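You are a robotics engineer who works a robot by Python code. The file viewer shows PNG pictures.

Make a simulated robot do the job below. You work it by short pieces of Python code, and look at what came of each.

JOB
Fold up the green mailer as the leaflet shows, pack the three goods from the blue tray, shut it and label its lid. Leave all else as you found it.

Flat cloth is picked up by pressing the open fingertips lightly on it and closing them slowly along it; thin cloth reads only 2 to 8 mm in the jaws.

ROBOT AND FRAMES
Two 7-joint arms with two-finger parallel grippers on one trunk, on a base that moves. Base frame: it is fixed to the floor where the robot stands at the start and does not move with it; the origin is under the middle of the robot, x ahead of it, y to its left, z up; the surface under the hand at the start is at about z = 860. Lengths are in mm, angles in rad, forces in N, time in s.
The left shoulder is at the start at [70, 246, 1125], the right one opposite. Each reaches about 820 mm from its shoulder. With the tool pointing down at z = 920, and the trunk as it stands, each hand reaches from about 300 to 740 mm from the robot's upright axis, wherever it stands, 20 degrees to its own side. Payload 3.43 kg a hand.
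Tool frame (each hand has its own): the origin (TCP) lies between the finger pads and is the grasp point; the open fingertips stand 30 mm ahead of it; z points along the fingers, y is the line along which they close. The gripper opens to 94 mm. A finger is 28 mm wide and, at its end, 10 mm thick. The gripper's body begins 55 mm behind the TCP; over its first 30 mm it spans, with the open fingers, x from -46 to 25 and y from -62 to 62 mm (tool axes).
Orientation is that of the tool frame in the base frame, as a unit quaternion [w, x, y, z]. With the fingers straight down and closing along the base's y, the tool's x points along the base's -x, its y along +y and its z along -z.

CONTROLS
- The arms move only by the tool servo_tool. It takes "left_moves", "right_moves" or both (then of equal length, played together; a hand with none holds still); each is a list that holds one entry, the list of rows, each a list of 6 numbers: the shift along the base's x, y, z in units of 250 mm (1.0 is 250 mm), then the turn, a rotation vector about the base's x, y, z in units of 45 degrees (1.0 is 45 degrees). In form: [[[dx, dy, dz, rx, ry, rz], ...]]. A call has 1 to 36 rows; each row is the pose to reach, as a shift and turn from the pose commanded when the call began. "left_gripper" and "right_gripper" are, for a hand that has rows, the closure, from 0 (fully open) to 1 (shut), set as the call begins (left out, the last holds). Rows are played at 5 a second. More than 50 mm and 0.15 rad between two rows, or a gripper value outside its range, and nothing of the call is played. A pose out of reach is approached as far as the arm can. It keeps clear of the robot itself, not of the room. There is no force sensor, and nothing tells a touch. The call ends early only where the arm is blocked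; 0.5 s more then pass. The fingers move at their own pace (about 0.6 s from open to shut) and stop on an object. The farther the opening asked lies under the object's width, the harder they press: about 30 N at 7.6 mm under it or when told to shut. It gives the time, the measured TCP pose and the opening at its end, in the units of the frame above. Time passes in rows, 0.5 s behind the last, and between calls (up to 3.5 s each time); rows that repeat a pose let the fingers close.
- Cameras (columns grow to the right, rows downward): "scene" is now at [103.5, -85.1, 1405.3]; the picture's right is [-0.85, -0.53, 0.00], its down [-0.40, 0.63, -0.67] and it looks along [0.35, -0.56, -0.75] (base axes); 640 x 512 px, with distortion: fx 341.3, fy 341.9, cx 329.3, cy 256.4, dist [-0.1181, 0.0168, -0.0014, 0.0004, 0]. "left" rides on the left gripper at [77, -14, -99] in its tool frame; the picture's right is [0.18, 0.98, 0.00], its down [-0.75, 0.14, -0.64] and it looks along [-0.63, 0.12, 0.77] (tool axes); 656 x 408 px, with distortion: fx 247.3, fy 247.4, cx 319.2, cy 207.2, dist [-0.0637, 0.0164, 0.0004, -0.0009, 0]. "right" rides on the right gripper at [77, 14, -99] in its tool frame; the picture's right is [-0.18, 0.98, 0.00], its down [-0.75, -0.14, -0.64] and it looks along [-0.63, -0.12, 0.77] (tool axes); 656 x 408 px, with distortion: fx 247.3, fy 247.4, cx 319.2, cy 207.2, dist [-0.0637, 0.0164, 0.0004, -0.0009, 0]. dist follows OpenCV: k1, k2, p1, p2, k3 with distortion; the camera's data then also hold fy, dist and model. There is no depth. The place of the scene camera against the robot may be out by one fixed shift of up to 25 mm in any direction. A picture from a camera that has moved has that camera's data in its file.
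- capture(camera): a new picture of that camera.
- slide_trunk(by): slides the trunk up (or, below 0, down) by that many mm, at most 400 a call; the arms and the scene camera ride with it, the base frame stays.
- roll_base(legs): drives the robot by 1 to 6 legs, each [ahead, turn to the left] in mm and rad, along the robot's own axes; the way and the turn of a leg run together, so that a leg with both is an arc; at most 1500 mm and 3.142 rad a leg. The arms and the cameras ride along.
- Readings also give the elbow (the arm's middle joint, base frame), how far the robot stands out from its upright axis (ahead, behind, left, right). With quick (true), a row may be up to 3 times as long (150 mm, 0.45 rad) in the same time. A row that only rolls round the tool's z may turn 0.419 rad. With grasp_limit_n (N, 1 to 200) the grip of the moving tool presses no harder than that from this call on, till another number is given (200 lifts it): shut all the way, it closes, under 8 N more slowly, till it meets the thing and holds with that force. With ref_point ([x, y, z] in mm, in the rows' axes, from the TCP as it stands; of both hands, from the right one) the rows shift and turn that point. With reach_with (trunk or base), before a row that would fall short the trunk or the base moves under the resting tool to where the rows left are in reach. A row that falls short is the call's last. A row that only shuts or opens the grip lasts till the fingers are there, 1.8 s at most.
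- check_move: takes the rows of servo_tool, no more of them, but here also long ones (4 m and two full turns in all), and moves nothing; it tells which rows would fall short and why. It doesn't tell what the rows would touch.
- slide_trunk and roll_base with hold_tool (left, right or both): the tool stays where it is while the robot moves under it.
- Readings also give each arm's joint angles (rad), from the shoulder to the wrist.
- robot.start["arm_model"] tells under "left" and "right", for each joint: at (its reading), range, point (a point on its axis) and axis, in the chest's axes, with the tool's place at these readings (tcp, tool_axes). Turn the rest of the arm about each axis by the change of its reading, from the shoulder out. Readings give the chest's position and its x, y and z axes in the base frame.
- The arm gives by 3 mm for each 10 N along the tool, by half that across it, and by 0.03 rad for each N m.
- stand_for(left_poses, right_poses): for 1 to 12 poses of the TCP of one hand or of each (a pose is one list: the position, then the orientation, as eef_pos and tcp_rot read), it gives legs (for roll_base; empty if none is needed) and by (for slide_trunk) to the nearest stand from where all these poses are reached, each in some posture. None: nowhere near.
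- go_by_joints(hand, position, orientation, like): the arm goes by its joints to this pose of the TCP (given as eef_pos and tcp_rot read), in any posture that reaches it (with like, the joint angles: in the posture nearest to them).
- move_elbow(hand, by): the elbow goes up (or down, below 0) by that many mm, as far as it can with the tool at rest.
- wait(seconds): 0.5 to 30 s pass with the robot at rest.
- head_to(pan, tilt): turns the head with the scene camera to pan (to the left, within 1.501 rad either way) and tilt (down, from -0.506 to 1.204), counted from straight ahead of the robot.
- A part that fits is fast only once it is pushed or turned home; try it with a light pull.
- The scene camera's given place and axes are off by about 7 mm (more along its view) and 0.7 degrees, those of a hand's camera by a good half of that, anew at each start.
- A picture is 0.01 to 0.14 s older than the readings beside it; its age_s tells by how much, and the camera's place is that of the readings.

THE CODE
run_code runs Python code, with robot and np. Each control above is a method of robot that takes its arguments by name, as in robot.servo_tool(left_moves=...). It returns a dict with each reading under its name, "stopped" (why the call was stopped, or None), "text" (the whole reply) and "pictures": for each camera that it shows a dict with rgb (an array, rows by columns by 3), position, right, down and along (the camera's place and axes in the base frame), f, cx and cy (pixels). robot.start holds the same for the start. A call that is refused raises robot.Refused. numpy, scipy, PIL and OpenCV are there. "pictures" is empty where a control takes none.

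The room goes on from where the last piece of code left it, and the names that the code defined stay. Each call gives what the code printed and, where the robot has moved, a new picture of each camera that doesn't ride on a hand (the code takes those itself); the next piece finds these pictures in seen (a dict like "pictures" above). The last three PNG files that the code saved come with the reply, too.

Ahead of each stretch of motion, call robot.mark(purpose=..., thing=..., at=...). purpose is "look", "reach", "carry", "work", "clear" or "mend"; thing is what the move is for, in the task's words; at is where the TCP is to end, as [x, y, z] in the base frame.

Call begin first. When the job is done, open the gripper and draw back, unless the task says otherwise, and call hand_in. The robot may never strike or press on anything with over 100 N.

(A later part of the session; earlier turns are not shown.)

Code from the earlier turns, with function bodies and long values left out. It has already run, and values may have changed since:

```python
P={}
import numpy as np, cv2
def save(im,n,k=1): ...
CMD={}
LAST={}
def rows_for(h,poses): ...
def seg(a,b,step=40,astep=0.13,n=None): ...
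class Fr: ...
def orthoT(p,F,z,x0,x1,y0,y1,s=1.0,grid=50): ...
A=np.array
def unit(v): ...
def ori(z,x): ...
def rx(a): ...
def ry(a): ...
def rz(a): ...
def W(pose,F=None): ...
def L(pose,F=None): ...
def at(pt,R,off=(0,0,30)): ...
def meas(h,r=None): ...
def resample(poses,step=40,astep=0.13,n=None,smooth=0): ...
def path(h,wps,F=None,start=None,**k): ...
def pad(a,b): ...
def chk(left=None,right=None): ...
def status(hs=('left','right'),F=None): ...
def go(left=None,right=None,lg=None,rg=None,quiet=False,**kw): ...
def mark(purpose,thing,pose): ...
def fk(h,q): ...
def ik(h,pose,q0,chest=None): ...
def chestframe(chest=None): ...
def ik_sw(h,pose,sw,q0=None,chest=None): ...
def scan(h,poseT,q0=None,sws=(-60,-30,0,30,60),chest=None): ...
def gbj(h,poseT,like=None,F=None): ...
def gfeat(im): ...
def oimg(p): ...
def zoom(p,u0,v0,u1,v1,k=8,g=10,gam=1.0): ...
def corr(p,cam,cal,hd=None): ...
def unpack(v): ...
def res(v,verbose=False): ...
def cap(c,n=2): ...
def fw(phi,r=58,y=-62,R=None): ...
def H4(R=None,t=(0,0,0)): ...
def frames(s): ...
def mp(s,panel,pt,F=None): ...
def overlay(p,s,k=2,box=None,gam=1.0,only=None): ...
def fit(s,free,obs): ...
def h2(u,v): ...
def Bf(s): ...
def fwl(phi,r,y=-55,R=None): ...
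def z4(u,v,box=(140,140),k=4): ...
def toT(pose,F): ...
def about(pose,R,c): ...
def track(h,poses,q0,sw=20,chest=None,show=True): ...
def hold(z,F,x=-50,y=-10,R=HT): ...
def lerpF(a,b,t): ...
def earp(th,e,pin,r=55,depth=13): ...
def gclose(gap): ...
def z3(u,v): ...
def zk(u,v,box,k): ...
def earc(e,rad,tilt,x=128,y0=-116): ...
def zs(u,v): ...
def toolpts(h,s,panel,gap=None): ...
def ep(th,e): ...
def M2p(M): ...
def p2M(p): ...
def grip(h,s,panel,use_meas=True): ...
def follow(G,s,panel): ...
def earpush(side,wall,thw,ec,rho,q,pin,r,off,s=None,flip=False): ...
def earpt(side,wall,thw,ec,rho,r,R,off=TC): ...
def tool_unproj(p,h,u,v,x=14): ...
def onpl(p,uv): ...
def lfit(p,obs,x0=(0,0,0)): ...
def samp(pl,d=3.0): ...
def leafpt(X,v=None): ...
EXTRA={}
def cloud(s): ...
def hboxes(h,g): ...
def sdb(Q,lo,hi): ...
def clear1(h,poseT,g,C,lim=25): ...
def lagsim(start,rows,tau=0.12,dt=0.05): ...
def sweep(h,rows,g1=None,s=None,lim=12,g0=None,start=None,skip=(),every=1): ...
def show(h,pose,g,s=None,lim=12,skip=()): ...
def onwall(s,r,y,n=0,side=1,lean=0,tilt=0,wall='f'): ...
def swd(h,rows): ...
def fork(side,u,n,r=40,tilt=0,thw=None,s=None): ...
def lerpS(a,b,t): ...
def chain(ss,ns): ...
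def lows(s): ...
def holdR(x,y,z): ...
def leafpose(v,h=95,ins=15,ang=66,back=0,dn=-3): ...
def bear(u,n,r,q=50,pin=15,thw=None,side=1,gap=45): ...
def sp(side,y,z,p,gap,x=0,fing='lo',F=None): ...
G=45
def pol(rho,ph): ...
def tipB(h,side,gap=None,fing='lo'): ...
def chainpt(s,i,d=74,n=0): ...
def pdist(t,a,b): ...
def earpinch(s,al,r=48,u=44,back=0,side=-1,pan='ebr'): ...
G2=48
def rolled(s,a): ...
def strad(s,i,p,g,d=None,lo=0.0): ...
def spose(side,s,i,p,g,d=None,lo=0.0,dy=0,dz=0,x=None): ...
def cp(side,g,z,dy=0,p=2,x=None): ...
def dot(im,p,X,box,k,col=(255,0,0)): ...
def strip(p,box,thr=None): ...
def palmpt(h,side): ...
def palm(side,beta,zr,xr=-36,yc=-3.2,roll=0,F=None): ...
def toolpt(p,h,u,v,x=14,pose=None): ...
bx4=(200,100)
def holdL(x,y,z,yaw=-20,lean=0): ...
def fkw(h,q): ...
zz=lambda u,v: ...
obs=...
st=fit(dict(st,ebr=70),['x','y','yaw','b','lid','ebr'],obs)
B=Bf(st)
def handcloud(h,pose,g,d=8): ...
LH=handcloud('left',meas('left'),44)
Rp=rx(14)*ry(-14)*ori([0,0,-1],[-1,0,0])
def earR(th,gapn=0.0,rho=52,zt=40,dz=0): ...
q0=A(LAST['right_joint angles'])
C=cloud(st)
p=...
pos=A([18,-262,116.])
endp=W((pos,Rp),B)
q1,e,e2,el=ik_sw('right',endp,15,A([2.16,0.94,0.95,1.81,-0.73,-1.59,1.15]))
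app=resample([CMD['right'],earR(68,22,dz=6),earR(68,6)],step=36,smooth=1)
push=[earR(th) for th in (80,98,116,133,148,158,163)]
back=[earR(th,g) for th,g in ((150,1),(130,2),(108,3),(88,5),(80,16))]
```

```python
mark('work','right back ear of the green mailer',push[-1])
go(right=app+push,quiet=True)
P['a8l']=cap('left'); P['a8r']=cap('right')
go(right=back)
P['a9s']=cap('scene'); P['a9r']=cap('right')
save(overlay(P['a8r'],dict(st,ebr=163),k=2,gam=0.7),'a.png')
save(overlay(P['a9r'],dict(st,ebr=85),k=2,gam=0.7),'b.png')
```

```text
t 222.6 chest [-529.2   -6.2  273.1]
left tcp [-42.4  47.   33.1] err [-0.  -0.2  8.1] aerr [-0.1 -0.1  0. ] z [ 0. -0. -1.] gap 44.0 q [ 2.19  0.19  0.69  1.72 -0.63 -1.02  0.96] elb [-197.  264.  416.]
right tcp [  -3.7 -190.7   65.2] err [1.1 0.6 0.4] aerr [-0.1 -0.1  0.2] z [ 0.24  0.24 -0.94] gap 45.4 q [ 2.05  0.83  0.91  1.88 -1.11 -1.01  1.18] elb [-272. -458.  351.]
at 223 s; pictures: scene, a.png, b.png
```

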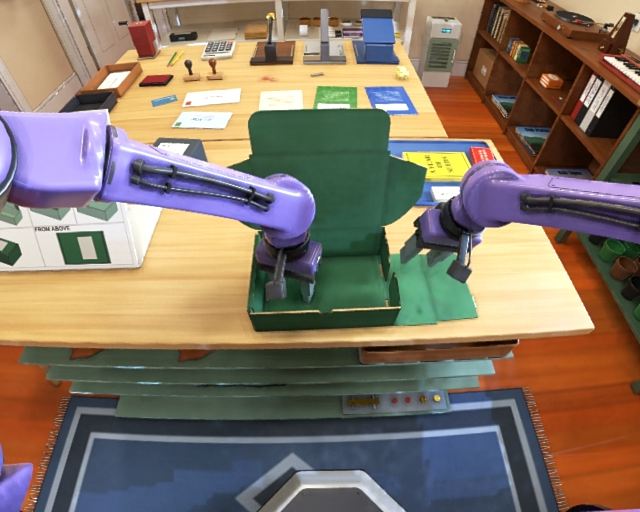

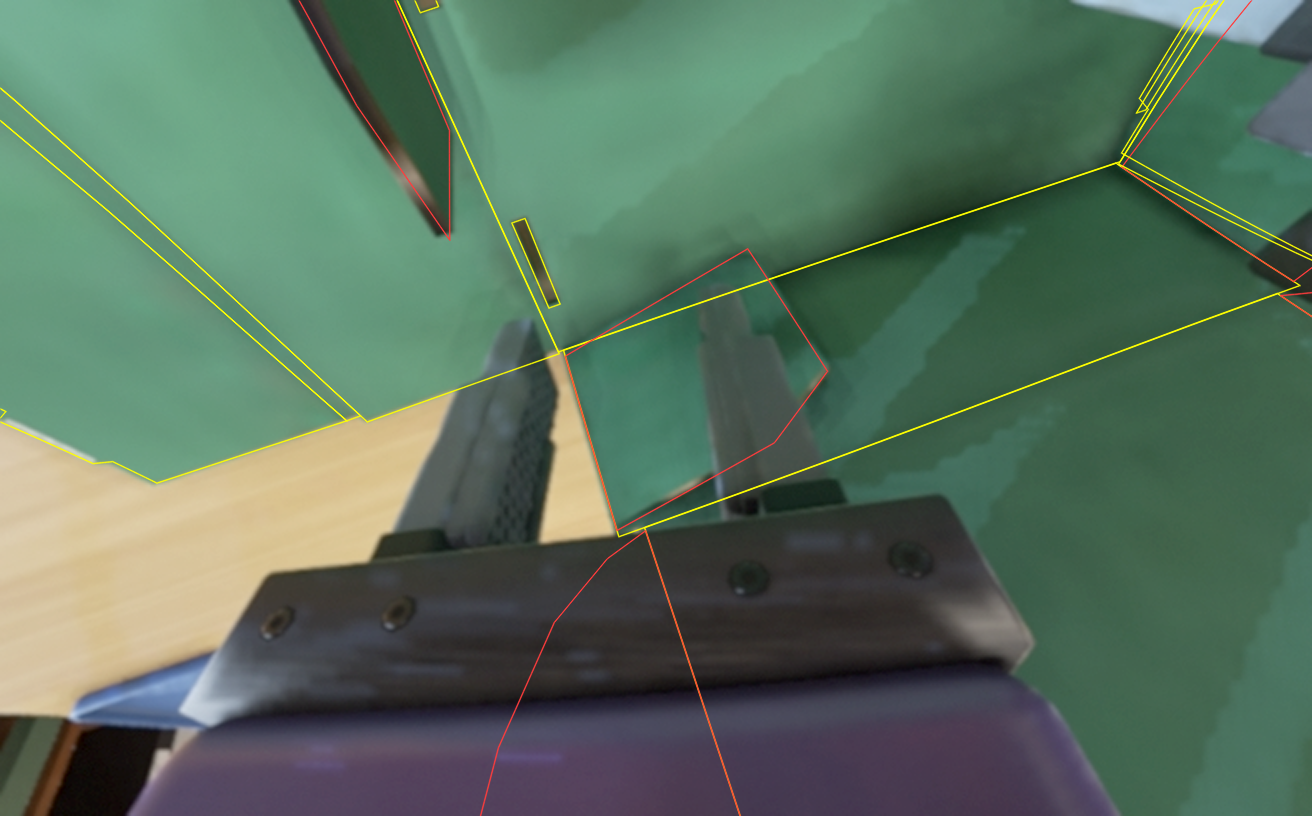

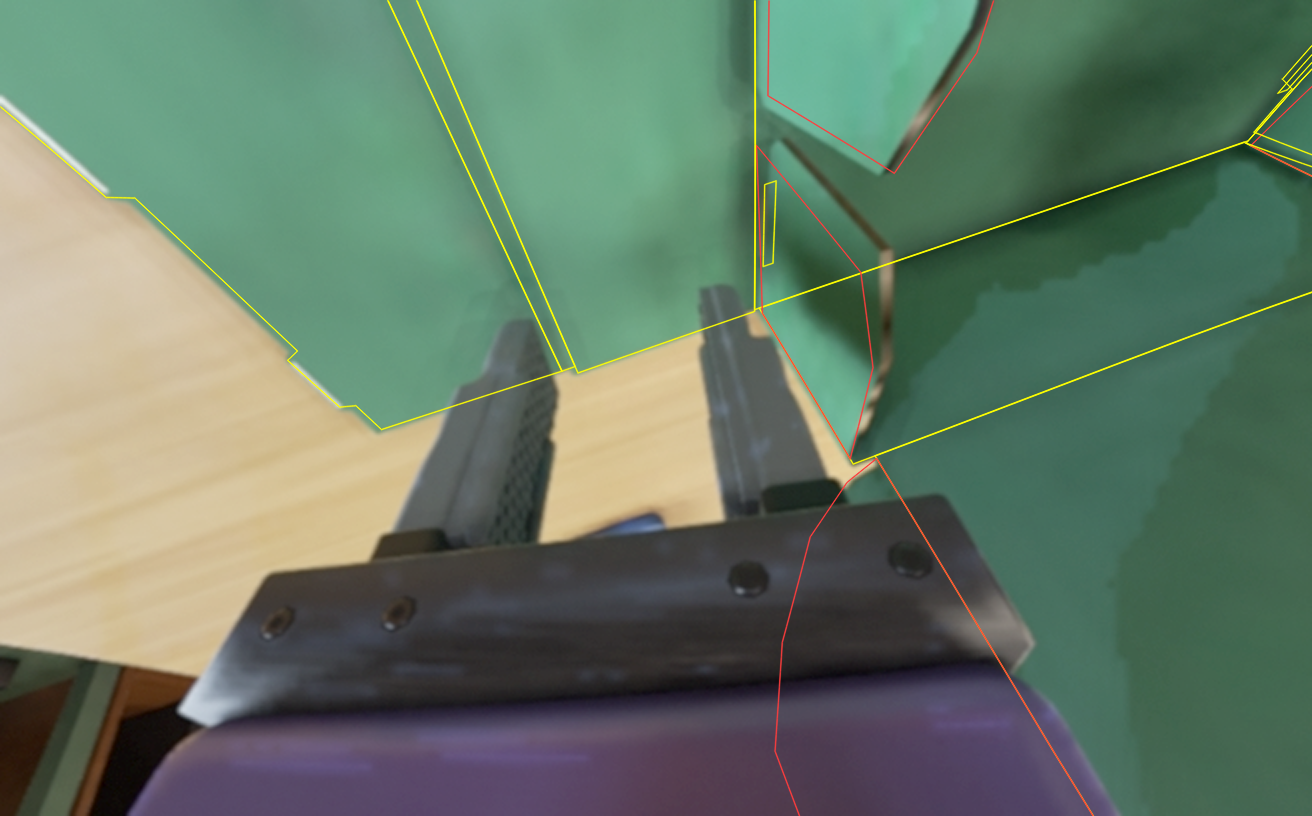

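```python
p=P['a9r']
print([tuple(toolpt(p,'right',*h2(*q))) for q in [(531,322),(700,287),(703,340),(497,335),(738,292)]])
st['ebr']=90
e0=sp(-1,161,7,4.5,G)
rows=resample([CMD['right'],sp(-1,128,42,10,G,x=22),sp(-1,163,24,4.5,G,x=2),e0],step=32,astep=0.12,smooth=1)
sweep('right',rows,G,lim=16); chk(right=rows)
mark('reach','right side wall of the green mailer',e0)
go(right=rows)
P['b0r']=cap('right'); print(tipB('right',-1))
save(overlay(P['b0r'],st,k=4,box=(130,0,460,280),gam=0.8),'a.png')
```

```text
[(np.float64(14.0), np.float64(-23.1), np.float64(26.5)), (np.float64(14.0), np.float64(24.1), np.float64(29.6)), (np.float64(14.0), np.float64(22.2), np.float64(3.3)), (np.float64(14.0), np.float64(-32.1), np.float64(22.6)), (np.float64(14.0), np.float64(33.4), np.float64(23.3))]
right 4 rows: f-/table 6.6[7.0], f-/ir 7.9[7.0], f+/ir 9.5[7.0], f+/table 10.9[7.0]
every row is in reach
t 224.0 chest [-528.    -5.   274.8]
left tcp [-42.4  47.   33.1] err [-0.  -0.2  8.1] aerr [-0.1 -0.1  0. ] z [ 0. -0. -1.] gap 44.0 q [ 2.19  0.19  0.69  1.72 -0.63 -1.02  0.96] elb [-199.  267.  417.]
right tcp [ -35.5 -267.3   38.8] err [-1.1  0.3  0.1] aerr [-0.1 -0.2 -0. ] z [ 0.    0.08 -1.  ] gap 45.4 q [ 2.07  0.88  0.81  1.81 -0.9  -1.31  1.06] elb [-279. -467.  346.]
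[ -1.  161.    7.2]
at 224 s; pictures: scene, a.png
```

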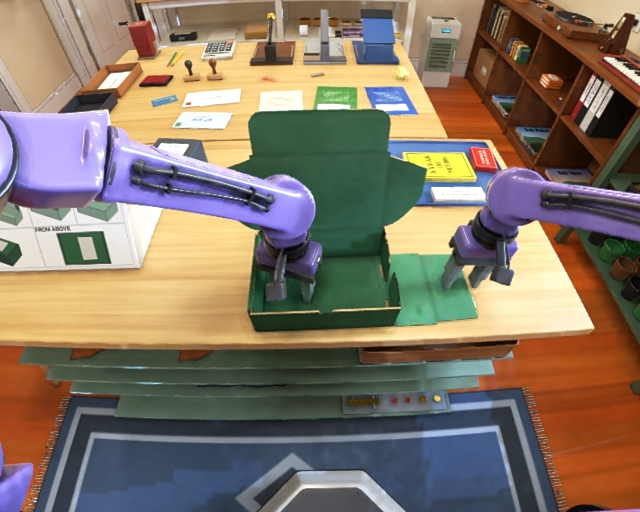

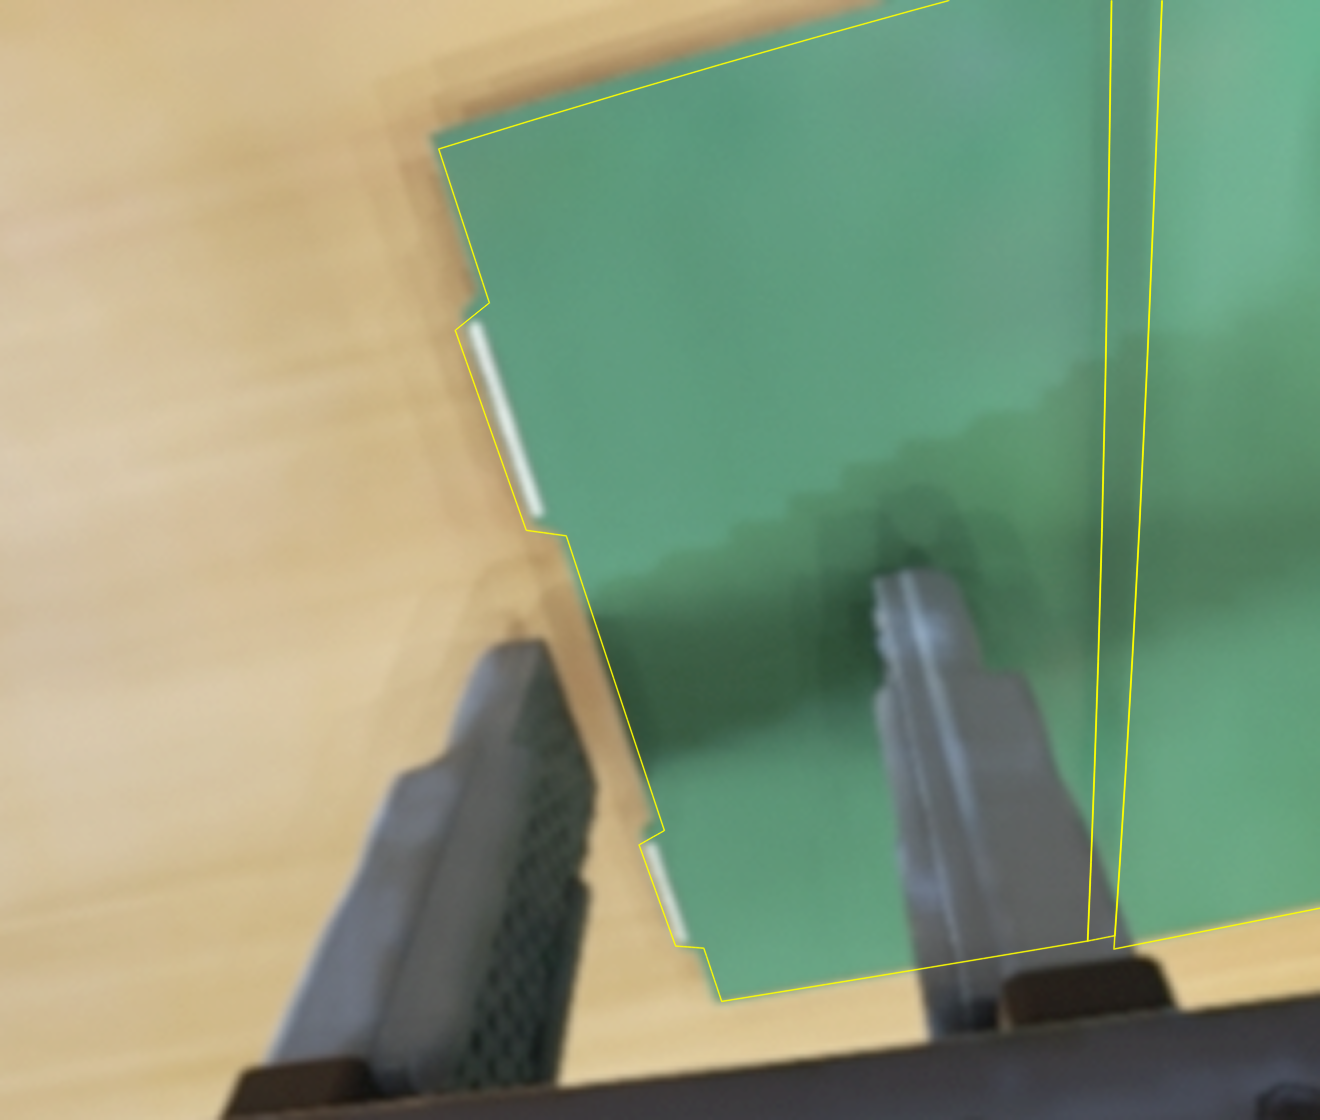

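```python
rows=[sp(-1,160,-0.5,4.5,G),sp(-1,160,-0.5,4.5,G),sp(-1,155,-0.5,4.5,G),sp(-1,150.5,-0.5,4.5,G),sp(-1,150.5,-0.5,4.5,G)]
lift=[sp(-1,*chainpt(0,i,68.4,n),p,G) for i,p,n in ((3,5,1.5),(9,7,0.5),(16,11,0),(23,17,0),(30,24,0),(36,32,0),(42,40,0))]
lift2=[sp(-1,*chainpt(0,i,d,0),p,G) for i,p,d in ((47,48,68),(52,56,67.5),(56,64,66.5),(60,72,65),(63,75,63))]
chk(right=rows+lift+lift2); sweep('right',lift+lift2,G,start=rows[-1],skip=('ir','gr','sr'),lim=25)
mark('work','right side wall of the green mailer',lift2[-1])
go(right=rows+lift)
print(tipB('right',-1),chainpt(0,42))
P['b1r']=cap('right'); P['b1s']=cap('scene')
save(overlay(P['b1r'],dict(st,ir=42),k=2,gam=0.8),'a.png')
save(overlay(P['b1s'],dict(st,ir=42),k=5,box=(330,190,560,340),gam=0.7),'b.png')
```

```text
every row is in reach
right 12 rows: f-/table -1.2[0.2], f+/table 3.2[0.2]
t 226.9 chest [-528.3   -5.5  274.5]
left tcp [-42.3  46.8  33.1] err [ 0.  -0.4  8.1] aerr [-0.1 -0.1  0. ] z [ 0. -0. -1.] gap 43.9 q [ 2.19  0.19  0.69  1.72 -0.63 -1.02  0.96] elb [-197.  267.  418.]
right tcp [ -34.  -260.6   85.3] err [ 0.4  0.1 -2.4] aerr [-0.  -0.5 -0.1] z [ 0.    0.64 -0.77] gap 45.7 q [ 1.94  1.14  1.    1.73 -0.4  -1.25  0.57] elb [-332. -511.  307.]
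[  0.8 132.2  47.6] (np.float64(136.12740943106178), np.float64(53.986688593054666))
at 227 s; pictures: scene, a.png, b.png
```

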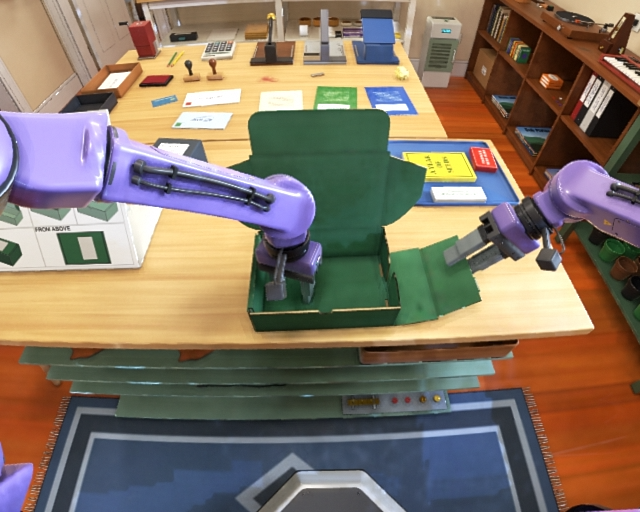

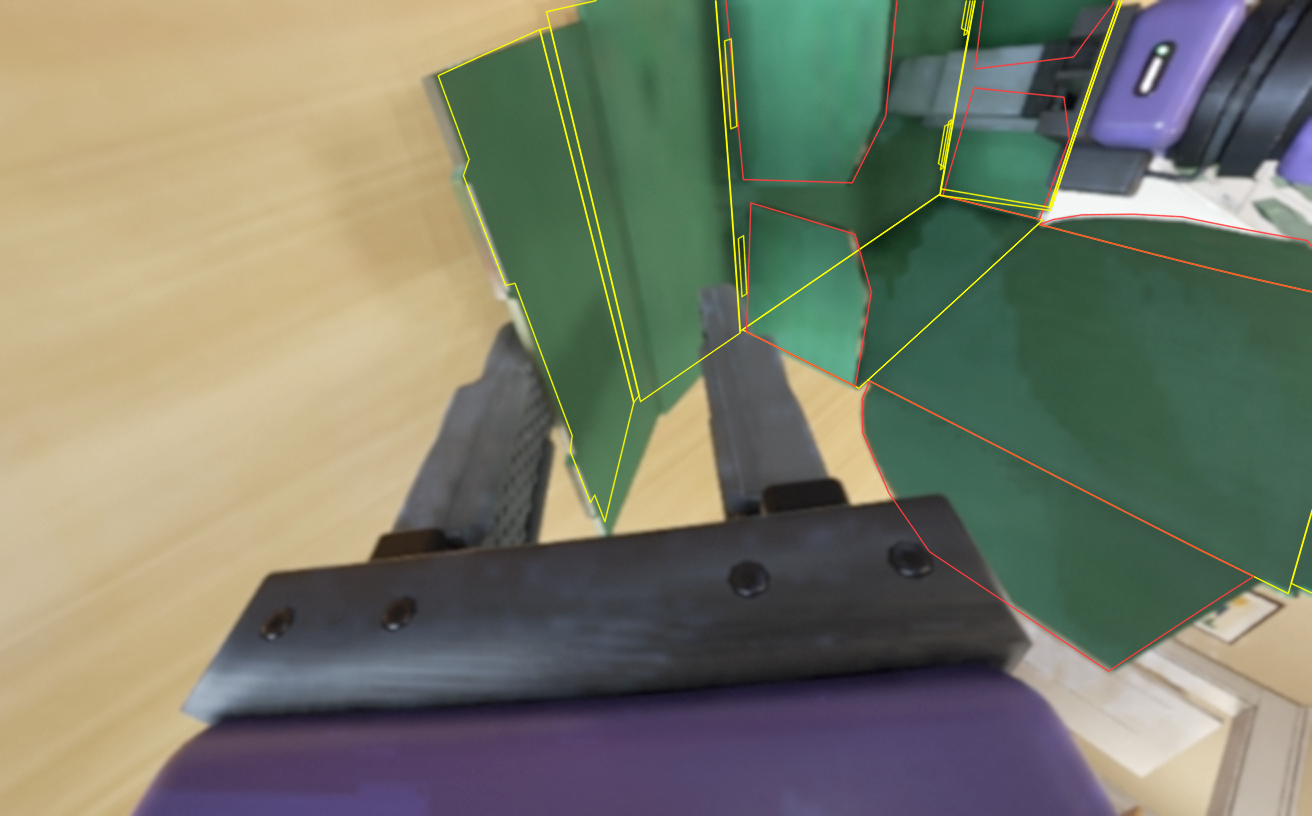

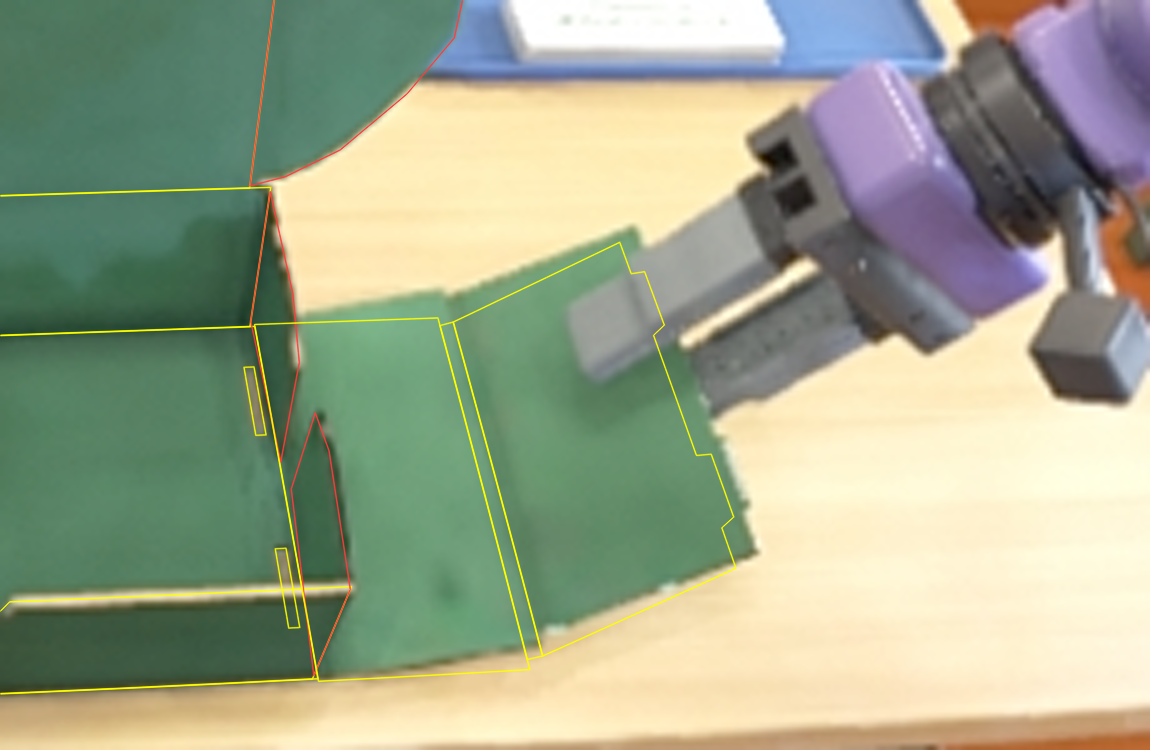

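```python
go(right=lift2)
print(tipB('right',-1))
P['b2r']=cap('right'); P['b2s']=cap('scene')
save(overlay(P['b2r'],dict(st,sr=9,ir=50),k=2,gam=0.8),'a.png')
save(overlay(P['b2s'],dict(st,sr=9,ir=50),k=5,box=(330,190,560,340),gam=0.7),'b.png')
way=[(18,54,72),(30,55,67),(41,58,60),(51,63,52),(60,70,44),(68,78,35),(74,87,27),(77,96,21)]
up=resample([CMD['right']]+[sp(-1,*chainpt(s,i,55,1.5),p,G) for s,i,p in way],step=22,astep=0.14)
EXTRA['LH']=LH; sweep('right',up,G,skip=('ir','gr','sr'),lim=25); chk(right=up)
print(pdist(dict(st,sr=77,ir=96),['ir','gr'],['efr','ebr','f','b','lid','dr','LH'])); EXTRA.pop('LH');
```

```text
t 228.4 chest [-528.1   -5.4  274.5]
left tcp [-42.3  46.8  33.1] err [ 0.  -0.4  8.1] aerr [ 0.  -0.1  0. ] z [ 0.  0. -1.] gap 43.9 q [ 2.19  0.19  0.69  1.72 -0.63 -1.02  0.96] elb [-197.  267.  418.]
right tcp [ -33.7 -260.5   92.9] err [ 0.7 -1.4  1.9] aerr [-0.3 -0.1  0.1] z [-0.01  0.96 -0.26] gap 45.8 q [ 1.62  1.17  1.13  1.54  0.3  -1.4   0.08] elb [-331. -515.  262.]
[  0.7 110.9  62.9]
right 10 rows: f+/LH 9.2[13.0], body/LH 21.4[13.0]
every row is in reach
{'efr': 7.6, 'ebr': 6.7, 'f': 11.6, 'b': 13.0, 'lid': 12.2, 'dr': 11.5, 'LH': 37.6}
at 228 s; pictures: scene, a.png, b.png
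```

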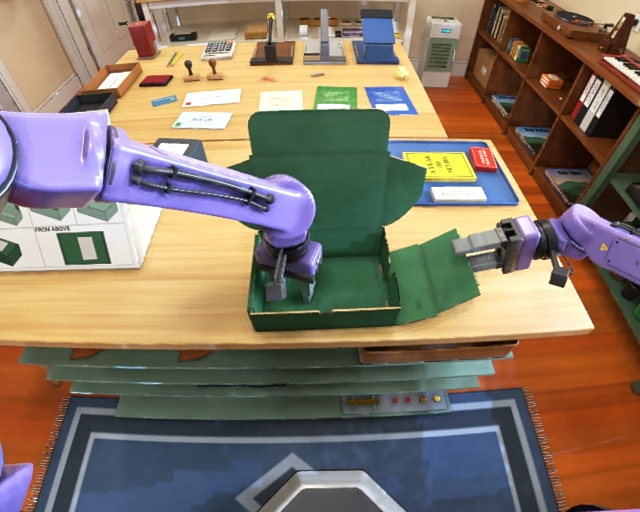

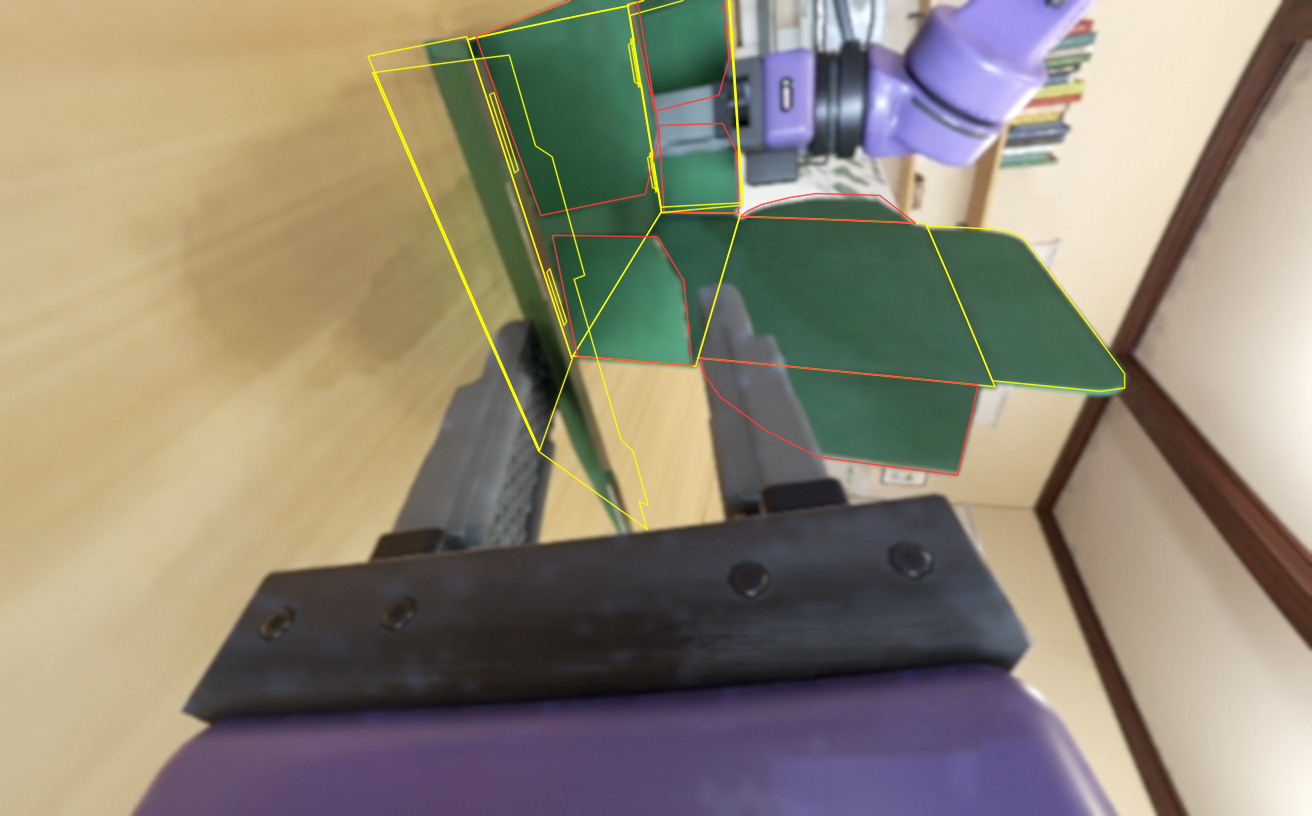

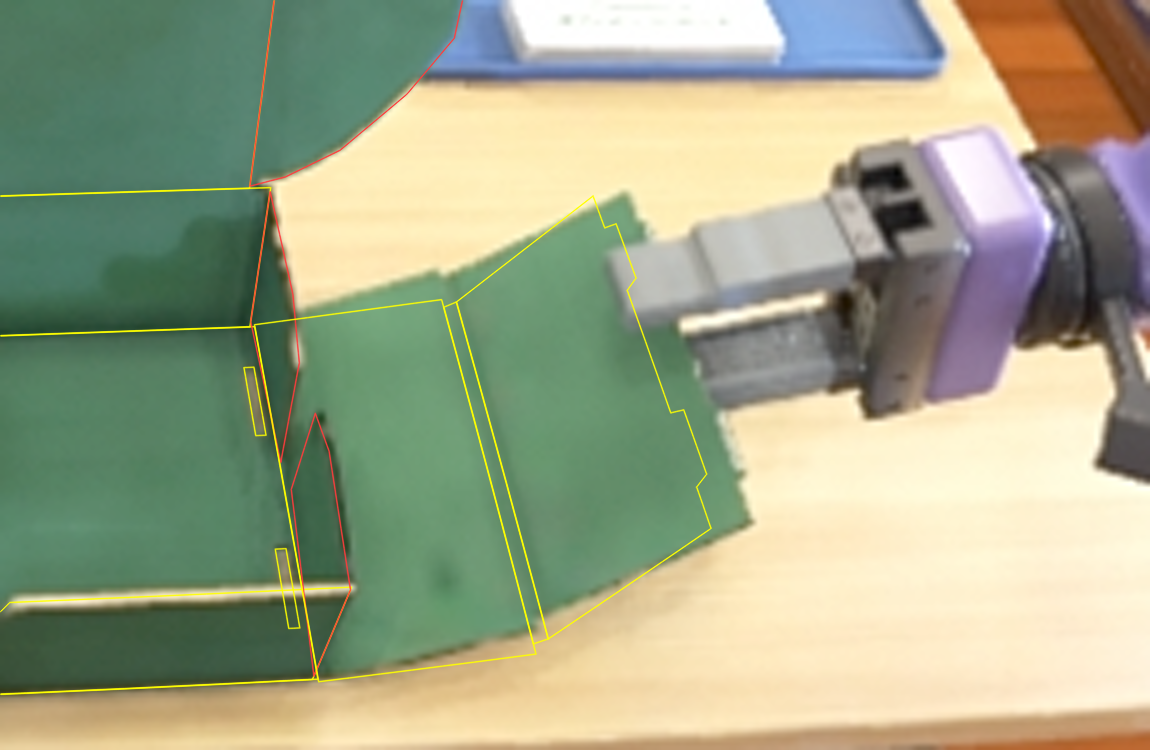

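```python
p=P['b2s']; zz=lambda u,v: z4(u,v,(330,190),5)
t=fit(dict(st,sr=20,ir=30),['sr','ir'],[(p,'sr',(80,-76),zz(437,270)),(p,'sr',(-80,-76),zz(535,633)),(p,'ir',(73,-74),zz(627,193)),(p,'ir',(-73,-74),zz(752,522)),(P['b2r'],'sr',(-80,-76),h2(426,44))])
tp=tipB('right',-1)[1:]; r0=A(chainpt(t['sr'],t['ir'],0)); a=np.radians(t['sr']+t['ir']); print('d,n',(tp-r0)@[np.cos(a),np.sin(a)],(tp-r0)@[np.sin(a),-np.cos(a)])
DD=float((tp-r0)@[np.cos(a),np.sin(a)])
way=[(30,38,70),(41,50,62),(51,60,53),(60,69,44),(68,78,35),(74,87,27),(77,96,21)]
up=resample([CMD['right']]+[sp(-1,*chainpt(s,i,DD,1.5),p,G) for s,i,p in way],step=22,astep=0.14)
EXTRA['LH']=LH; sweep('right',up,G,skip=('ir','gr','sr'),lim=25); EXTRA.pop('LH'); chk(right=up)
for s,i,p_ in way: print((s,i),end=' '); show('right',sp(-1,*chainpt(s,i,DD,1.5),p_,G),G,s=dict(st,sr=s,ir=i),lim=10)
```

```text
{'sr': 22.5, 'ir': 18.1} res [ 0.2  0.3 -0.  -0.5  0.2 -0.3 -0.1  0.2 -0.5 -1.9]
d,n 45.85648035974772 1.7503812835232198
right 10 rows: f+/LH 17.9[13.0], f-/ebr 24.4[10.5]
every row is in reach
(30, 38) f-/ir 2.3
(41, 50) f-/ir 2.5
(51, 60) f-/ir 2.6
(60, 69) f-/ir 2.7
(68, 78) f-/ir 2.4
(74, 87) f-/ir 1.4
(77, 96) f-/ir 0.8
at 228 s; pictures: scene
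```

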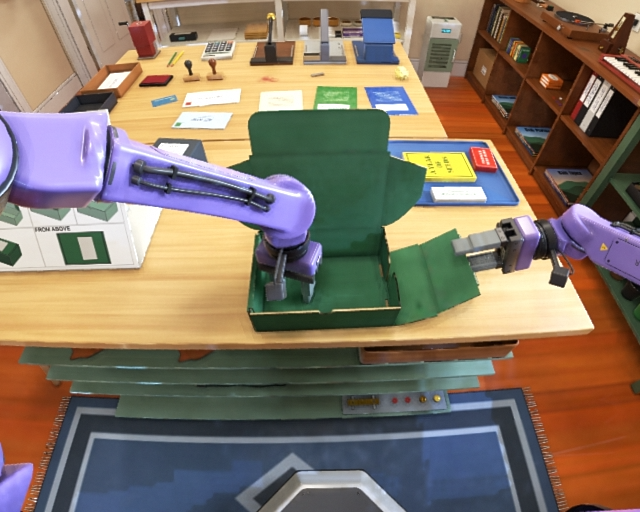

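```python
way=[(30,30,72),(40,44,65),(50,57,56),(60,68,46),(68,78,36),(74,87,27),(77,96,21)]
up=resample([CMD['right']]+[sp(-1,*chainpt(s,i,DD,1.5),p,G) for s,i,p in way],step=22,astep=0.14)
mark('work','right side wall of the green mailer',up[-1])
go(right=up)
P['b3r']=cap('right'); P['b3s']=cap('scene'); P['b3l']=cap('left')
t=dict(st,sr=77,ir=96)
save(overlay(P['b3r'],t,k=2,gam=0.8),'a.png')
save(overlay(P['b3s'],t,k=5,box=(300,170,530,340),gam=0.7),'b.png')
```

```text
t 231.3 chest [-528.7   -7.1  272.8]
left tcp [-42.4  46.7  33.2] err [-0.1 -0.4  8.2] aerr [ 0.  -0.5  0. ] z [ 0.01  0.   -1.  ] gap 43.9 q [ 2.18  0.2   0.7   1.72 -0.64 -1.03  0.97] elb [-196.  271.  411.]
right tcp [-35.3 -87.5 130.6] err [ 0.5 -2.4  6.4] aerr [-1.9 -0.5 -0.4] z [ 0.01  0.33 -0.94] gap 48.9 q [ 2.2   0.53  0.91  1.76 -0.52 -1.12  1.11] elb [-243. -386.  406.]
at 232 s; pictures: scene, a.png, b.png
```

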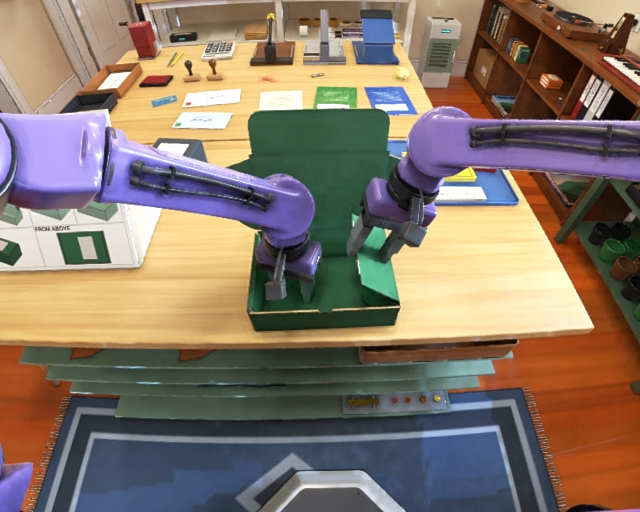

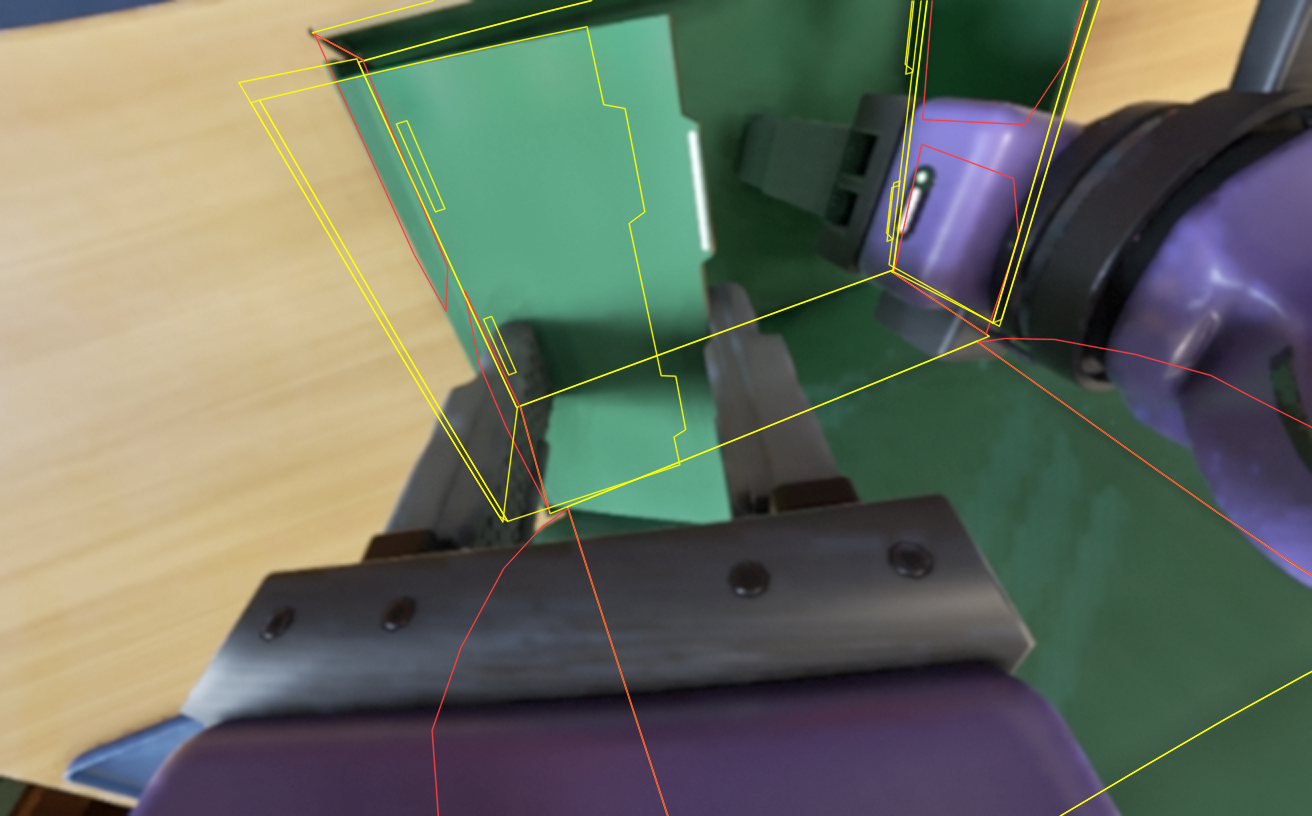

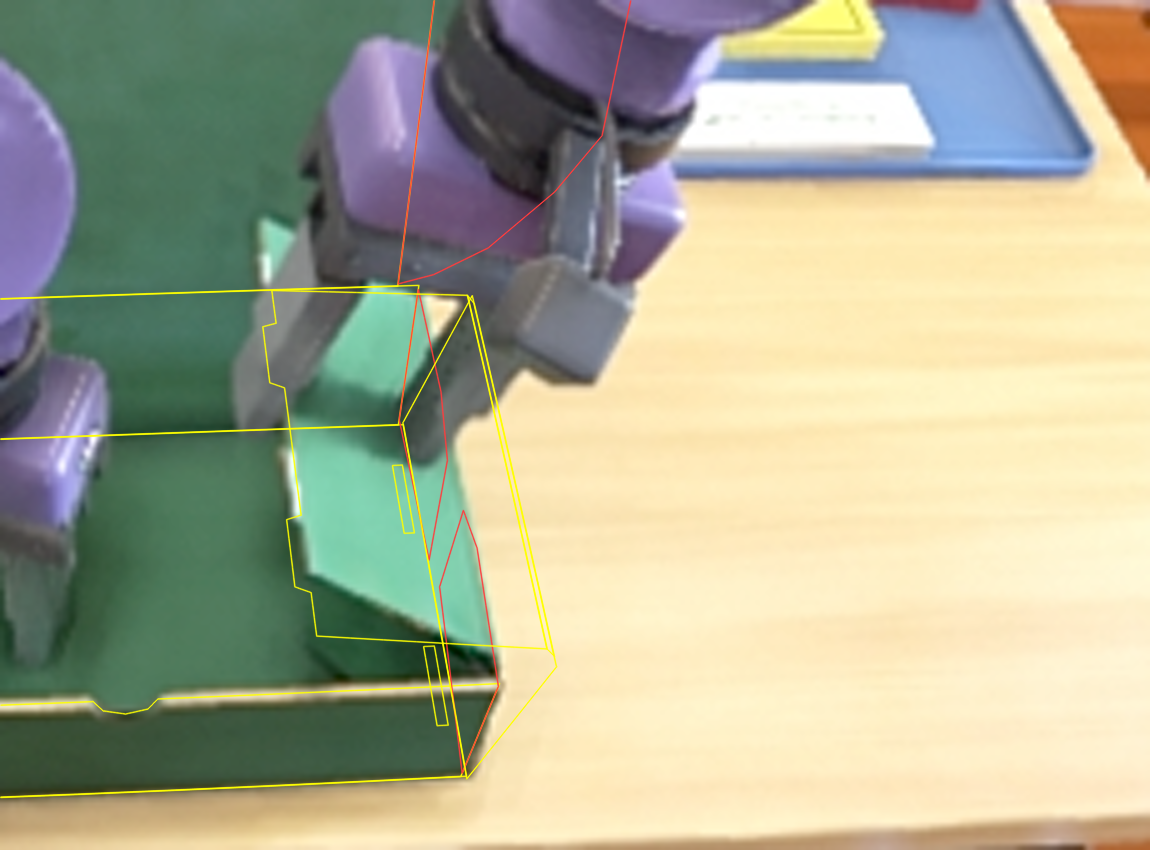

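```python
p=P['b3s']; zz=lambda u,v: z4(u,v,(300,170),5)
t=fit(dict(st,sr=90,ir=60),['sr','ir'],[(p,'ir',(73,-74),zz(262,220)),(p,'ir',(-73,-74),zz(310,572)),(P['b3r'],'ir',(-73,-74),h2(668,15)),(P['b3r'],'sr',(-80,-76),h2(326,58))])
tp=tipB('right',-1)[1:]; r0=A(chainpt(t['sr'],t['ir'],0)); a=np.radians(t['sr']+t['ir']); D2=float((tp-r0)@[np.cos(a),np.sin(a)]); print('d,n',D2,(tp-r0)@[np.sin(a),-np.cos(a)],tp,tipB('right',-1,fing='up'))
way=[(86,57,22),(79,48,27),(70,39,34),(60,31,42),(50,23,49)]
dn=[sp(-1,*chainpt(s,i,D2+k,2),p_,G2) for k,(s,i,p_) in enumerate(way)]+[sp(-1,84,90,55,G2,x=3),sp(-1,140,124,60,G2,x=6)]
for k,(s,i,p_) in enumerate(way): print((s,i),end=' '); show('right',dn[k],G2,s=dict(st,sr=s,ir=i),lim=14)
dn=resample([CMD['right']]+dn,step=28,astep=0.14)
for s,i in ((43,18),(46,25),(40,12)): sweep('right',dn[-3:],G2,s=dict(st,sr=s,ir=i),start=dn[-4],g0=G2,lim=20)
chk(right=dn); print(len(dn))
```

```text
{'sr': 91.9, 'ir': 51.8} res [ 0.2 -0.8 -0.1 -0.7 -0.1 -2.4 -0.7 -0.3]
d,n 23.32336527796823 -3.5415188570106517 [-25.9  94.3] [  0.8 -72.1 110.3]
(86, 57) f+/ir -1.5, f-/ir 3.0
(79, 48) f+/ir 2.5, f-/ir 3.4
(70, 39) f-/ir 3.0, f+/ir 7.9
(60, 31) f-/ir 2.7
(50, 23) f-/ir 2.8
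right 3 rows: f-/ir -0.3[0.2]
right 3 rows: f-/ir 9.2[0.2], f+/ir 11.3[2.0]
right 3 rows: f-/ir -5.0[0.8]
every row is in reach
8
at 232 s; pictures: scene
```

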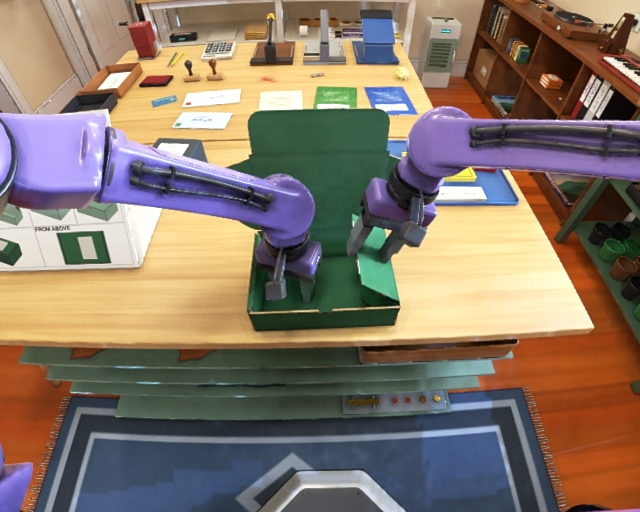

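```python
GG=54
way=[(87,50,22,-1),(79,44,27,0),(70,36,34,1),(60,28,42,1.5),(50,20,49,2)]
dn=[sp(-1,*chainpt(s,i,D2+k,n),p_,GG) for k,(s,i,p_,n) in enumerate(way)]+[sp(-1,88,88,55,GG,x=3),sp(-1,146,116,60,GG,x=6)]
dn=resample([CMD['right']]+dn,step=26,astep=0.14)
mark('work','right side wall of the green mailer',dn[-1])
go(right=dn,rg=gclose(GG))
P['b4r']=cap('right'); P['b4s']=cap('scene')
t=dict(st,sr=44,ir=16)
save(overlay(P['b4r'],t,k=2,gam=0.8),'a.png')
save(overlay(P['b4s'],t,k=5,box=(330,170,560,340),gam=0.7),'b.png')
```

```text
t 234.0 chest [-527.9   -6.1  273.3]
left tcp [-42.3  46.8  33.1] err [ 0.  -0.4  8.1] aerr [-0.1 -0.2  0.1] z [ 0. -0. -1.] gap 43.9 q [ 2.18  0.2   0.7   1.72 -0.64 -1.03  0.98] elb [-198.  269.  414.]
right tcp [ -28.4 -285.1  154.4] err [-0.2 -0.   0. ] aerr [ 0.  -0.1 -0.2] z [-0.    0.87 -0.5 ] gap 53.8 q [ 1.93  1.22  1.06  1.6   0.04 -1.45  0.41] elb [-348. -521.  296.]
at 234 s; pictures: scene, a.png, b.png
```

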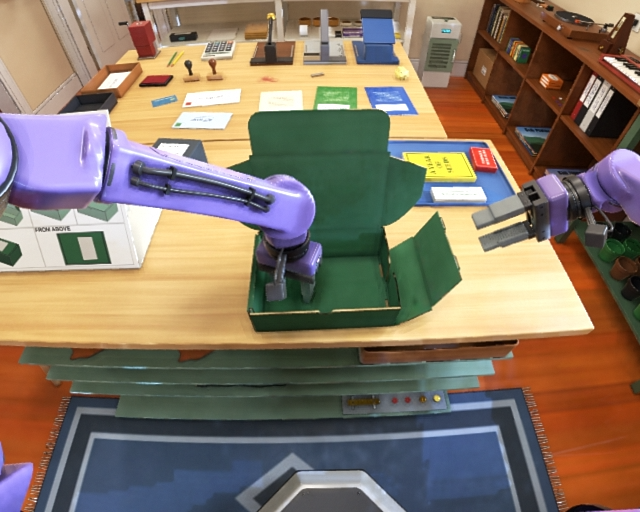

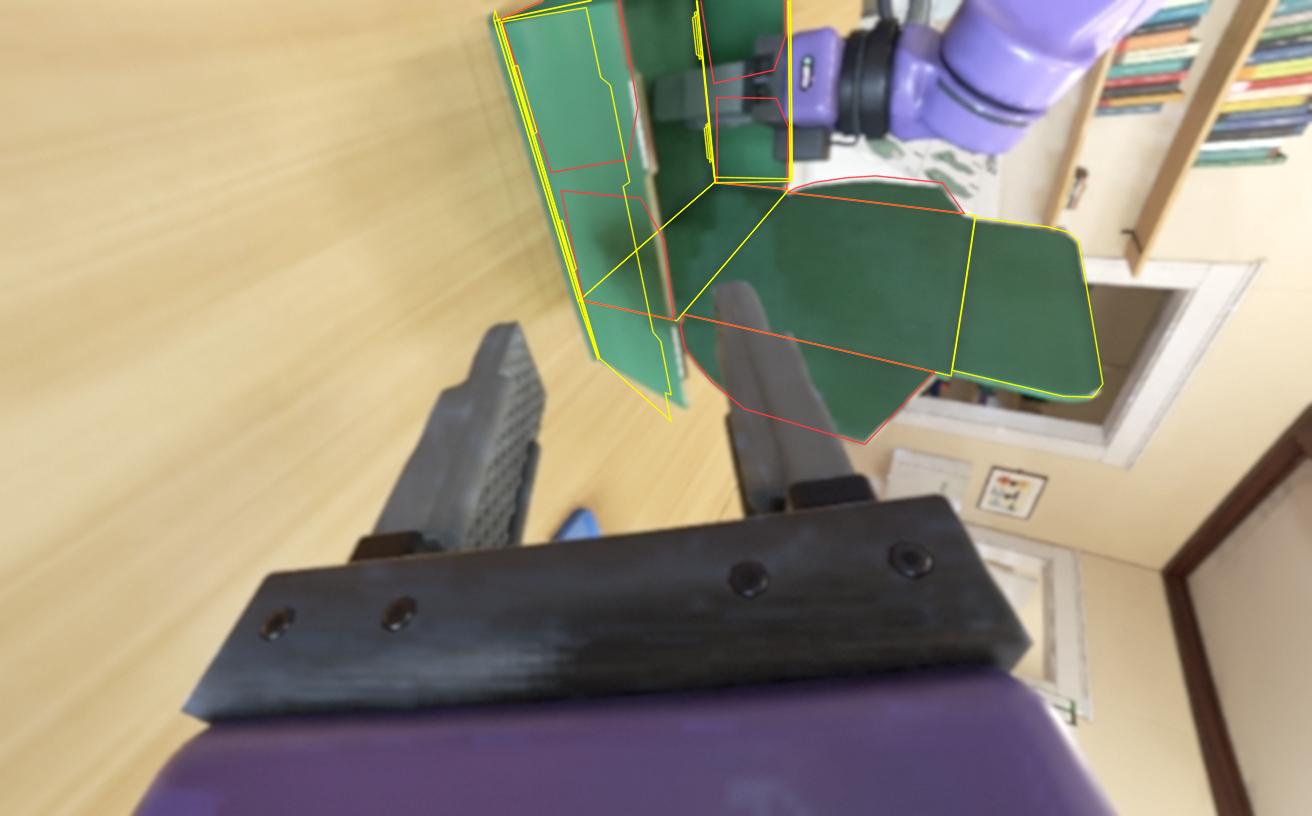

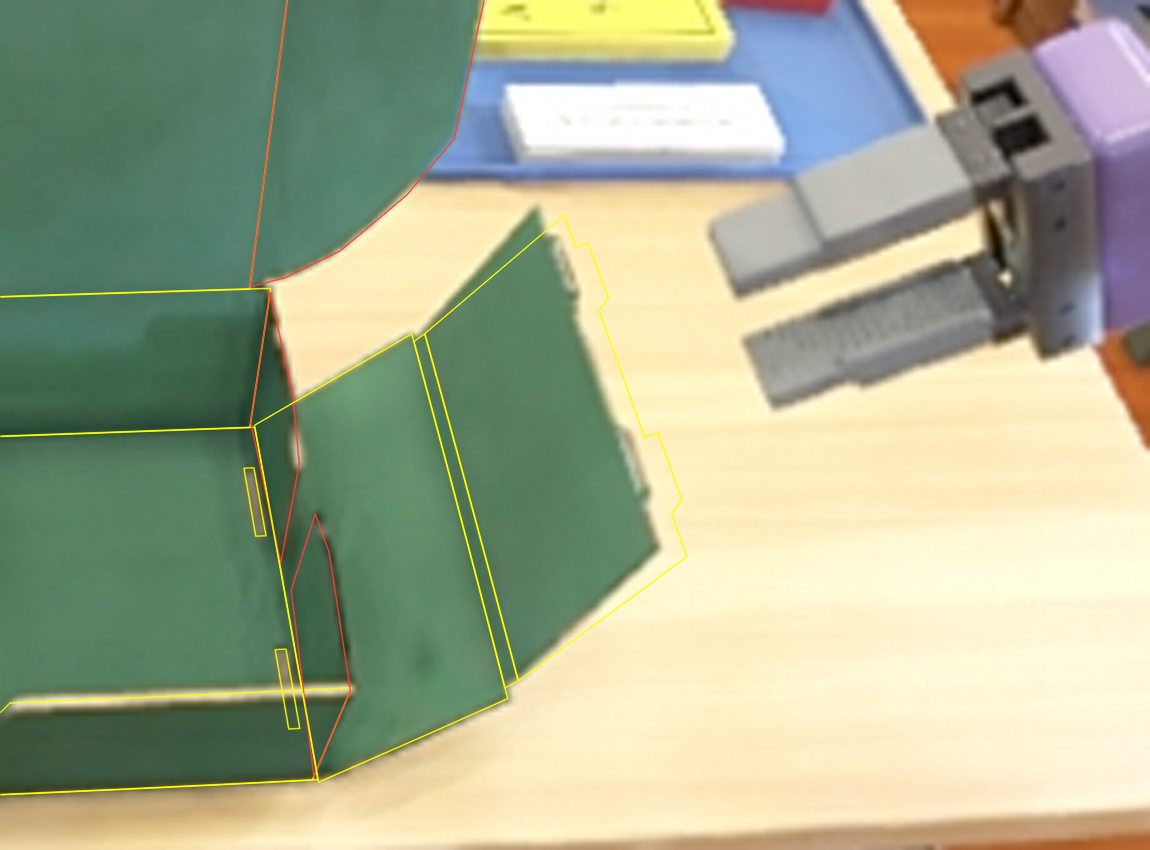

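```python
p=P['b4s']; zz=lambda u,v: z4(u,v,(330,170),5)
st=fit(dict(st,sr=44,ir=24),['sr','ir'],[(p,'ir',(73,-74),zz(538,206)),(p,'ir',(-73,-74),zz(659,549)),(p,'sr',(-80,-76),zz(508,699)),(p,'sr',(80,-76),zz(412,333)),(P['b4r'],'ir',(73,-74),h2(687,407))])
key=[(44,24,66,43),(56,36,62,42),(66,50,57,40),(75,64,52,38),(82,77,45,36),(87,90,36,None)]
for s,i,p_,d in key:
    o=strad(s,i,p_,G2,d); print((s,i),np.round(o[0],1),np.round(o[1:],1),end=' '); show('right',spose(-1,s,i,p_,G2,d),G2,s=dict(st,sr=s,ir=i),lim=12)
a0=spose(-1,44,24,64,G2,43,dy=30,dz=22); a1=spose(-1,44,24,66,G2,43,dy=8)
app=resample([CMD['right'],a0,a1],step=24,smooth=1)
sweep('right',app,G2,lim=25)
stroke=resample([a1]+[spose(-1,s,i,p_,G2,d) for s,i,p_,d in key],step=16,astep=0.1)
EXTRA['LH']=LH; sweep('right',stroke,G2,start=a1,lim=25,g0=G2,skip=('ir','sr','gr')); EXTRA.pop('LH'); chk(right=app+stroke)
print(pdist(dict(st,sr=87,ir=90),['ir','gr'],['efr','ebr','f','b','lid','dr']))
```

```text
{'sr': 42.7, 'ir': 26.5} res [0.3 0.2 0.1 0.2 0.4 0.2 0.3 0.5 0.7 0.6]
(44, 24) [96.  46.4] [33.9 99.5 43. ] f+/ir -0.3
(56, 36) [68.6 63.4] [21.8 88.9 42. ] f+/ir 0.4
(66, 50) [43.  68.5] [11.4 77.8 40. ] f+/ir 1.1
(75, 64) [19.1 68.8] [ 0.4 69.  38. ] f+/ir 1.7, f-/sr 2.6, f-/gr 5.3, f-/ir 10.4
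(82, 77) [ 7.9 62.2] [-1.3 60.2 36. ] f-/sr 0.9, f+/ir 1.8, f-/efr 8.9, f-/gr 9.2, f-/ebr 10.7
(87, 90) [ 3.8 56.8] [ 0.  54.4 34.9] f+/ir 1.5, f-/sr 1.7, f-/efr 5.1, f-/ebr 6.4
right 4 rows: f+/ir 6.4[7.0]
right 10 rows: f-/efr 5.1[13.0], f-/ebr 6.5[13.0]
every row is in reach
{'efr': 5.2, 'ebr': 5.9, 'f': 10.6, 'b': 12.0, 'lid': 11.5, 'dr': 10.9}
at 234 s; pictures: scene
```

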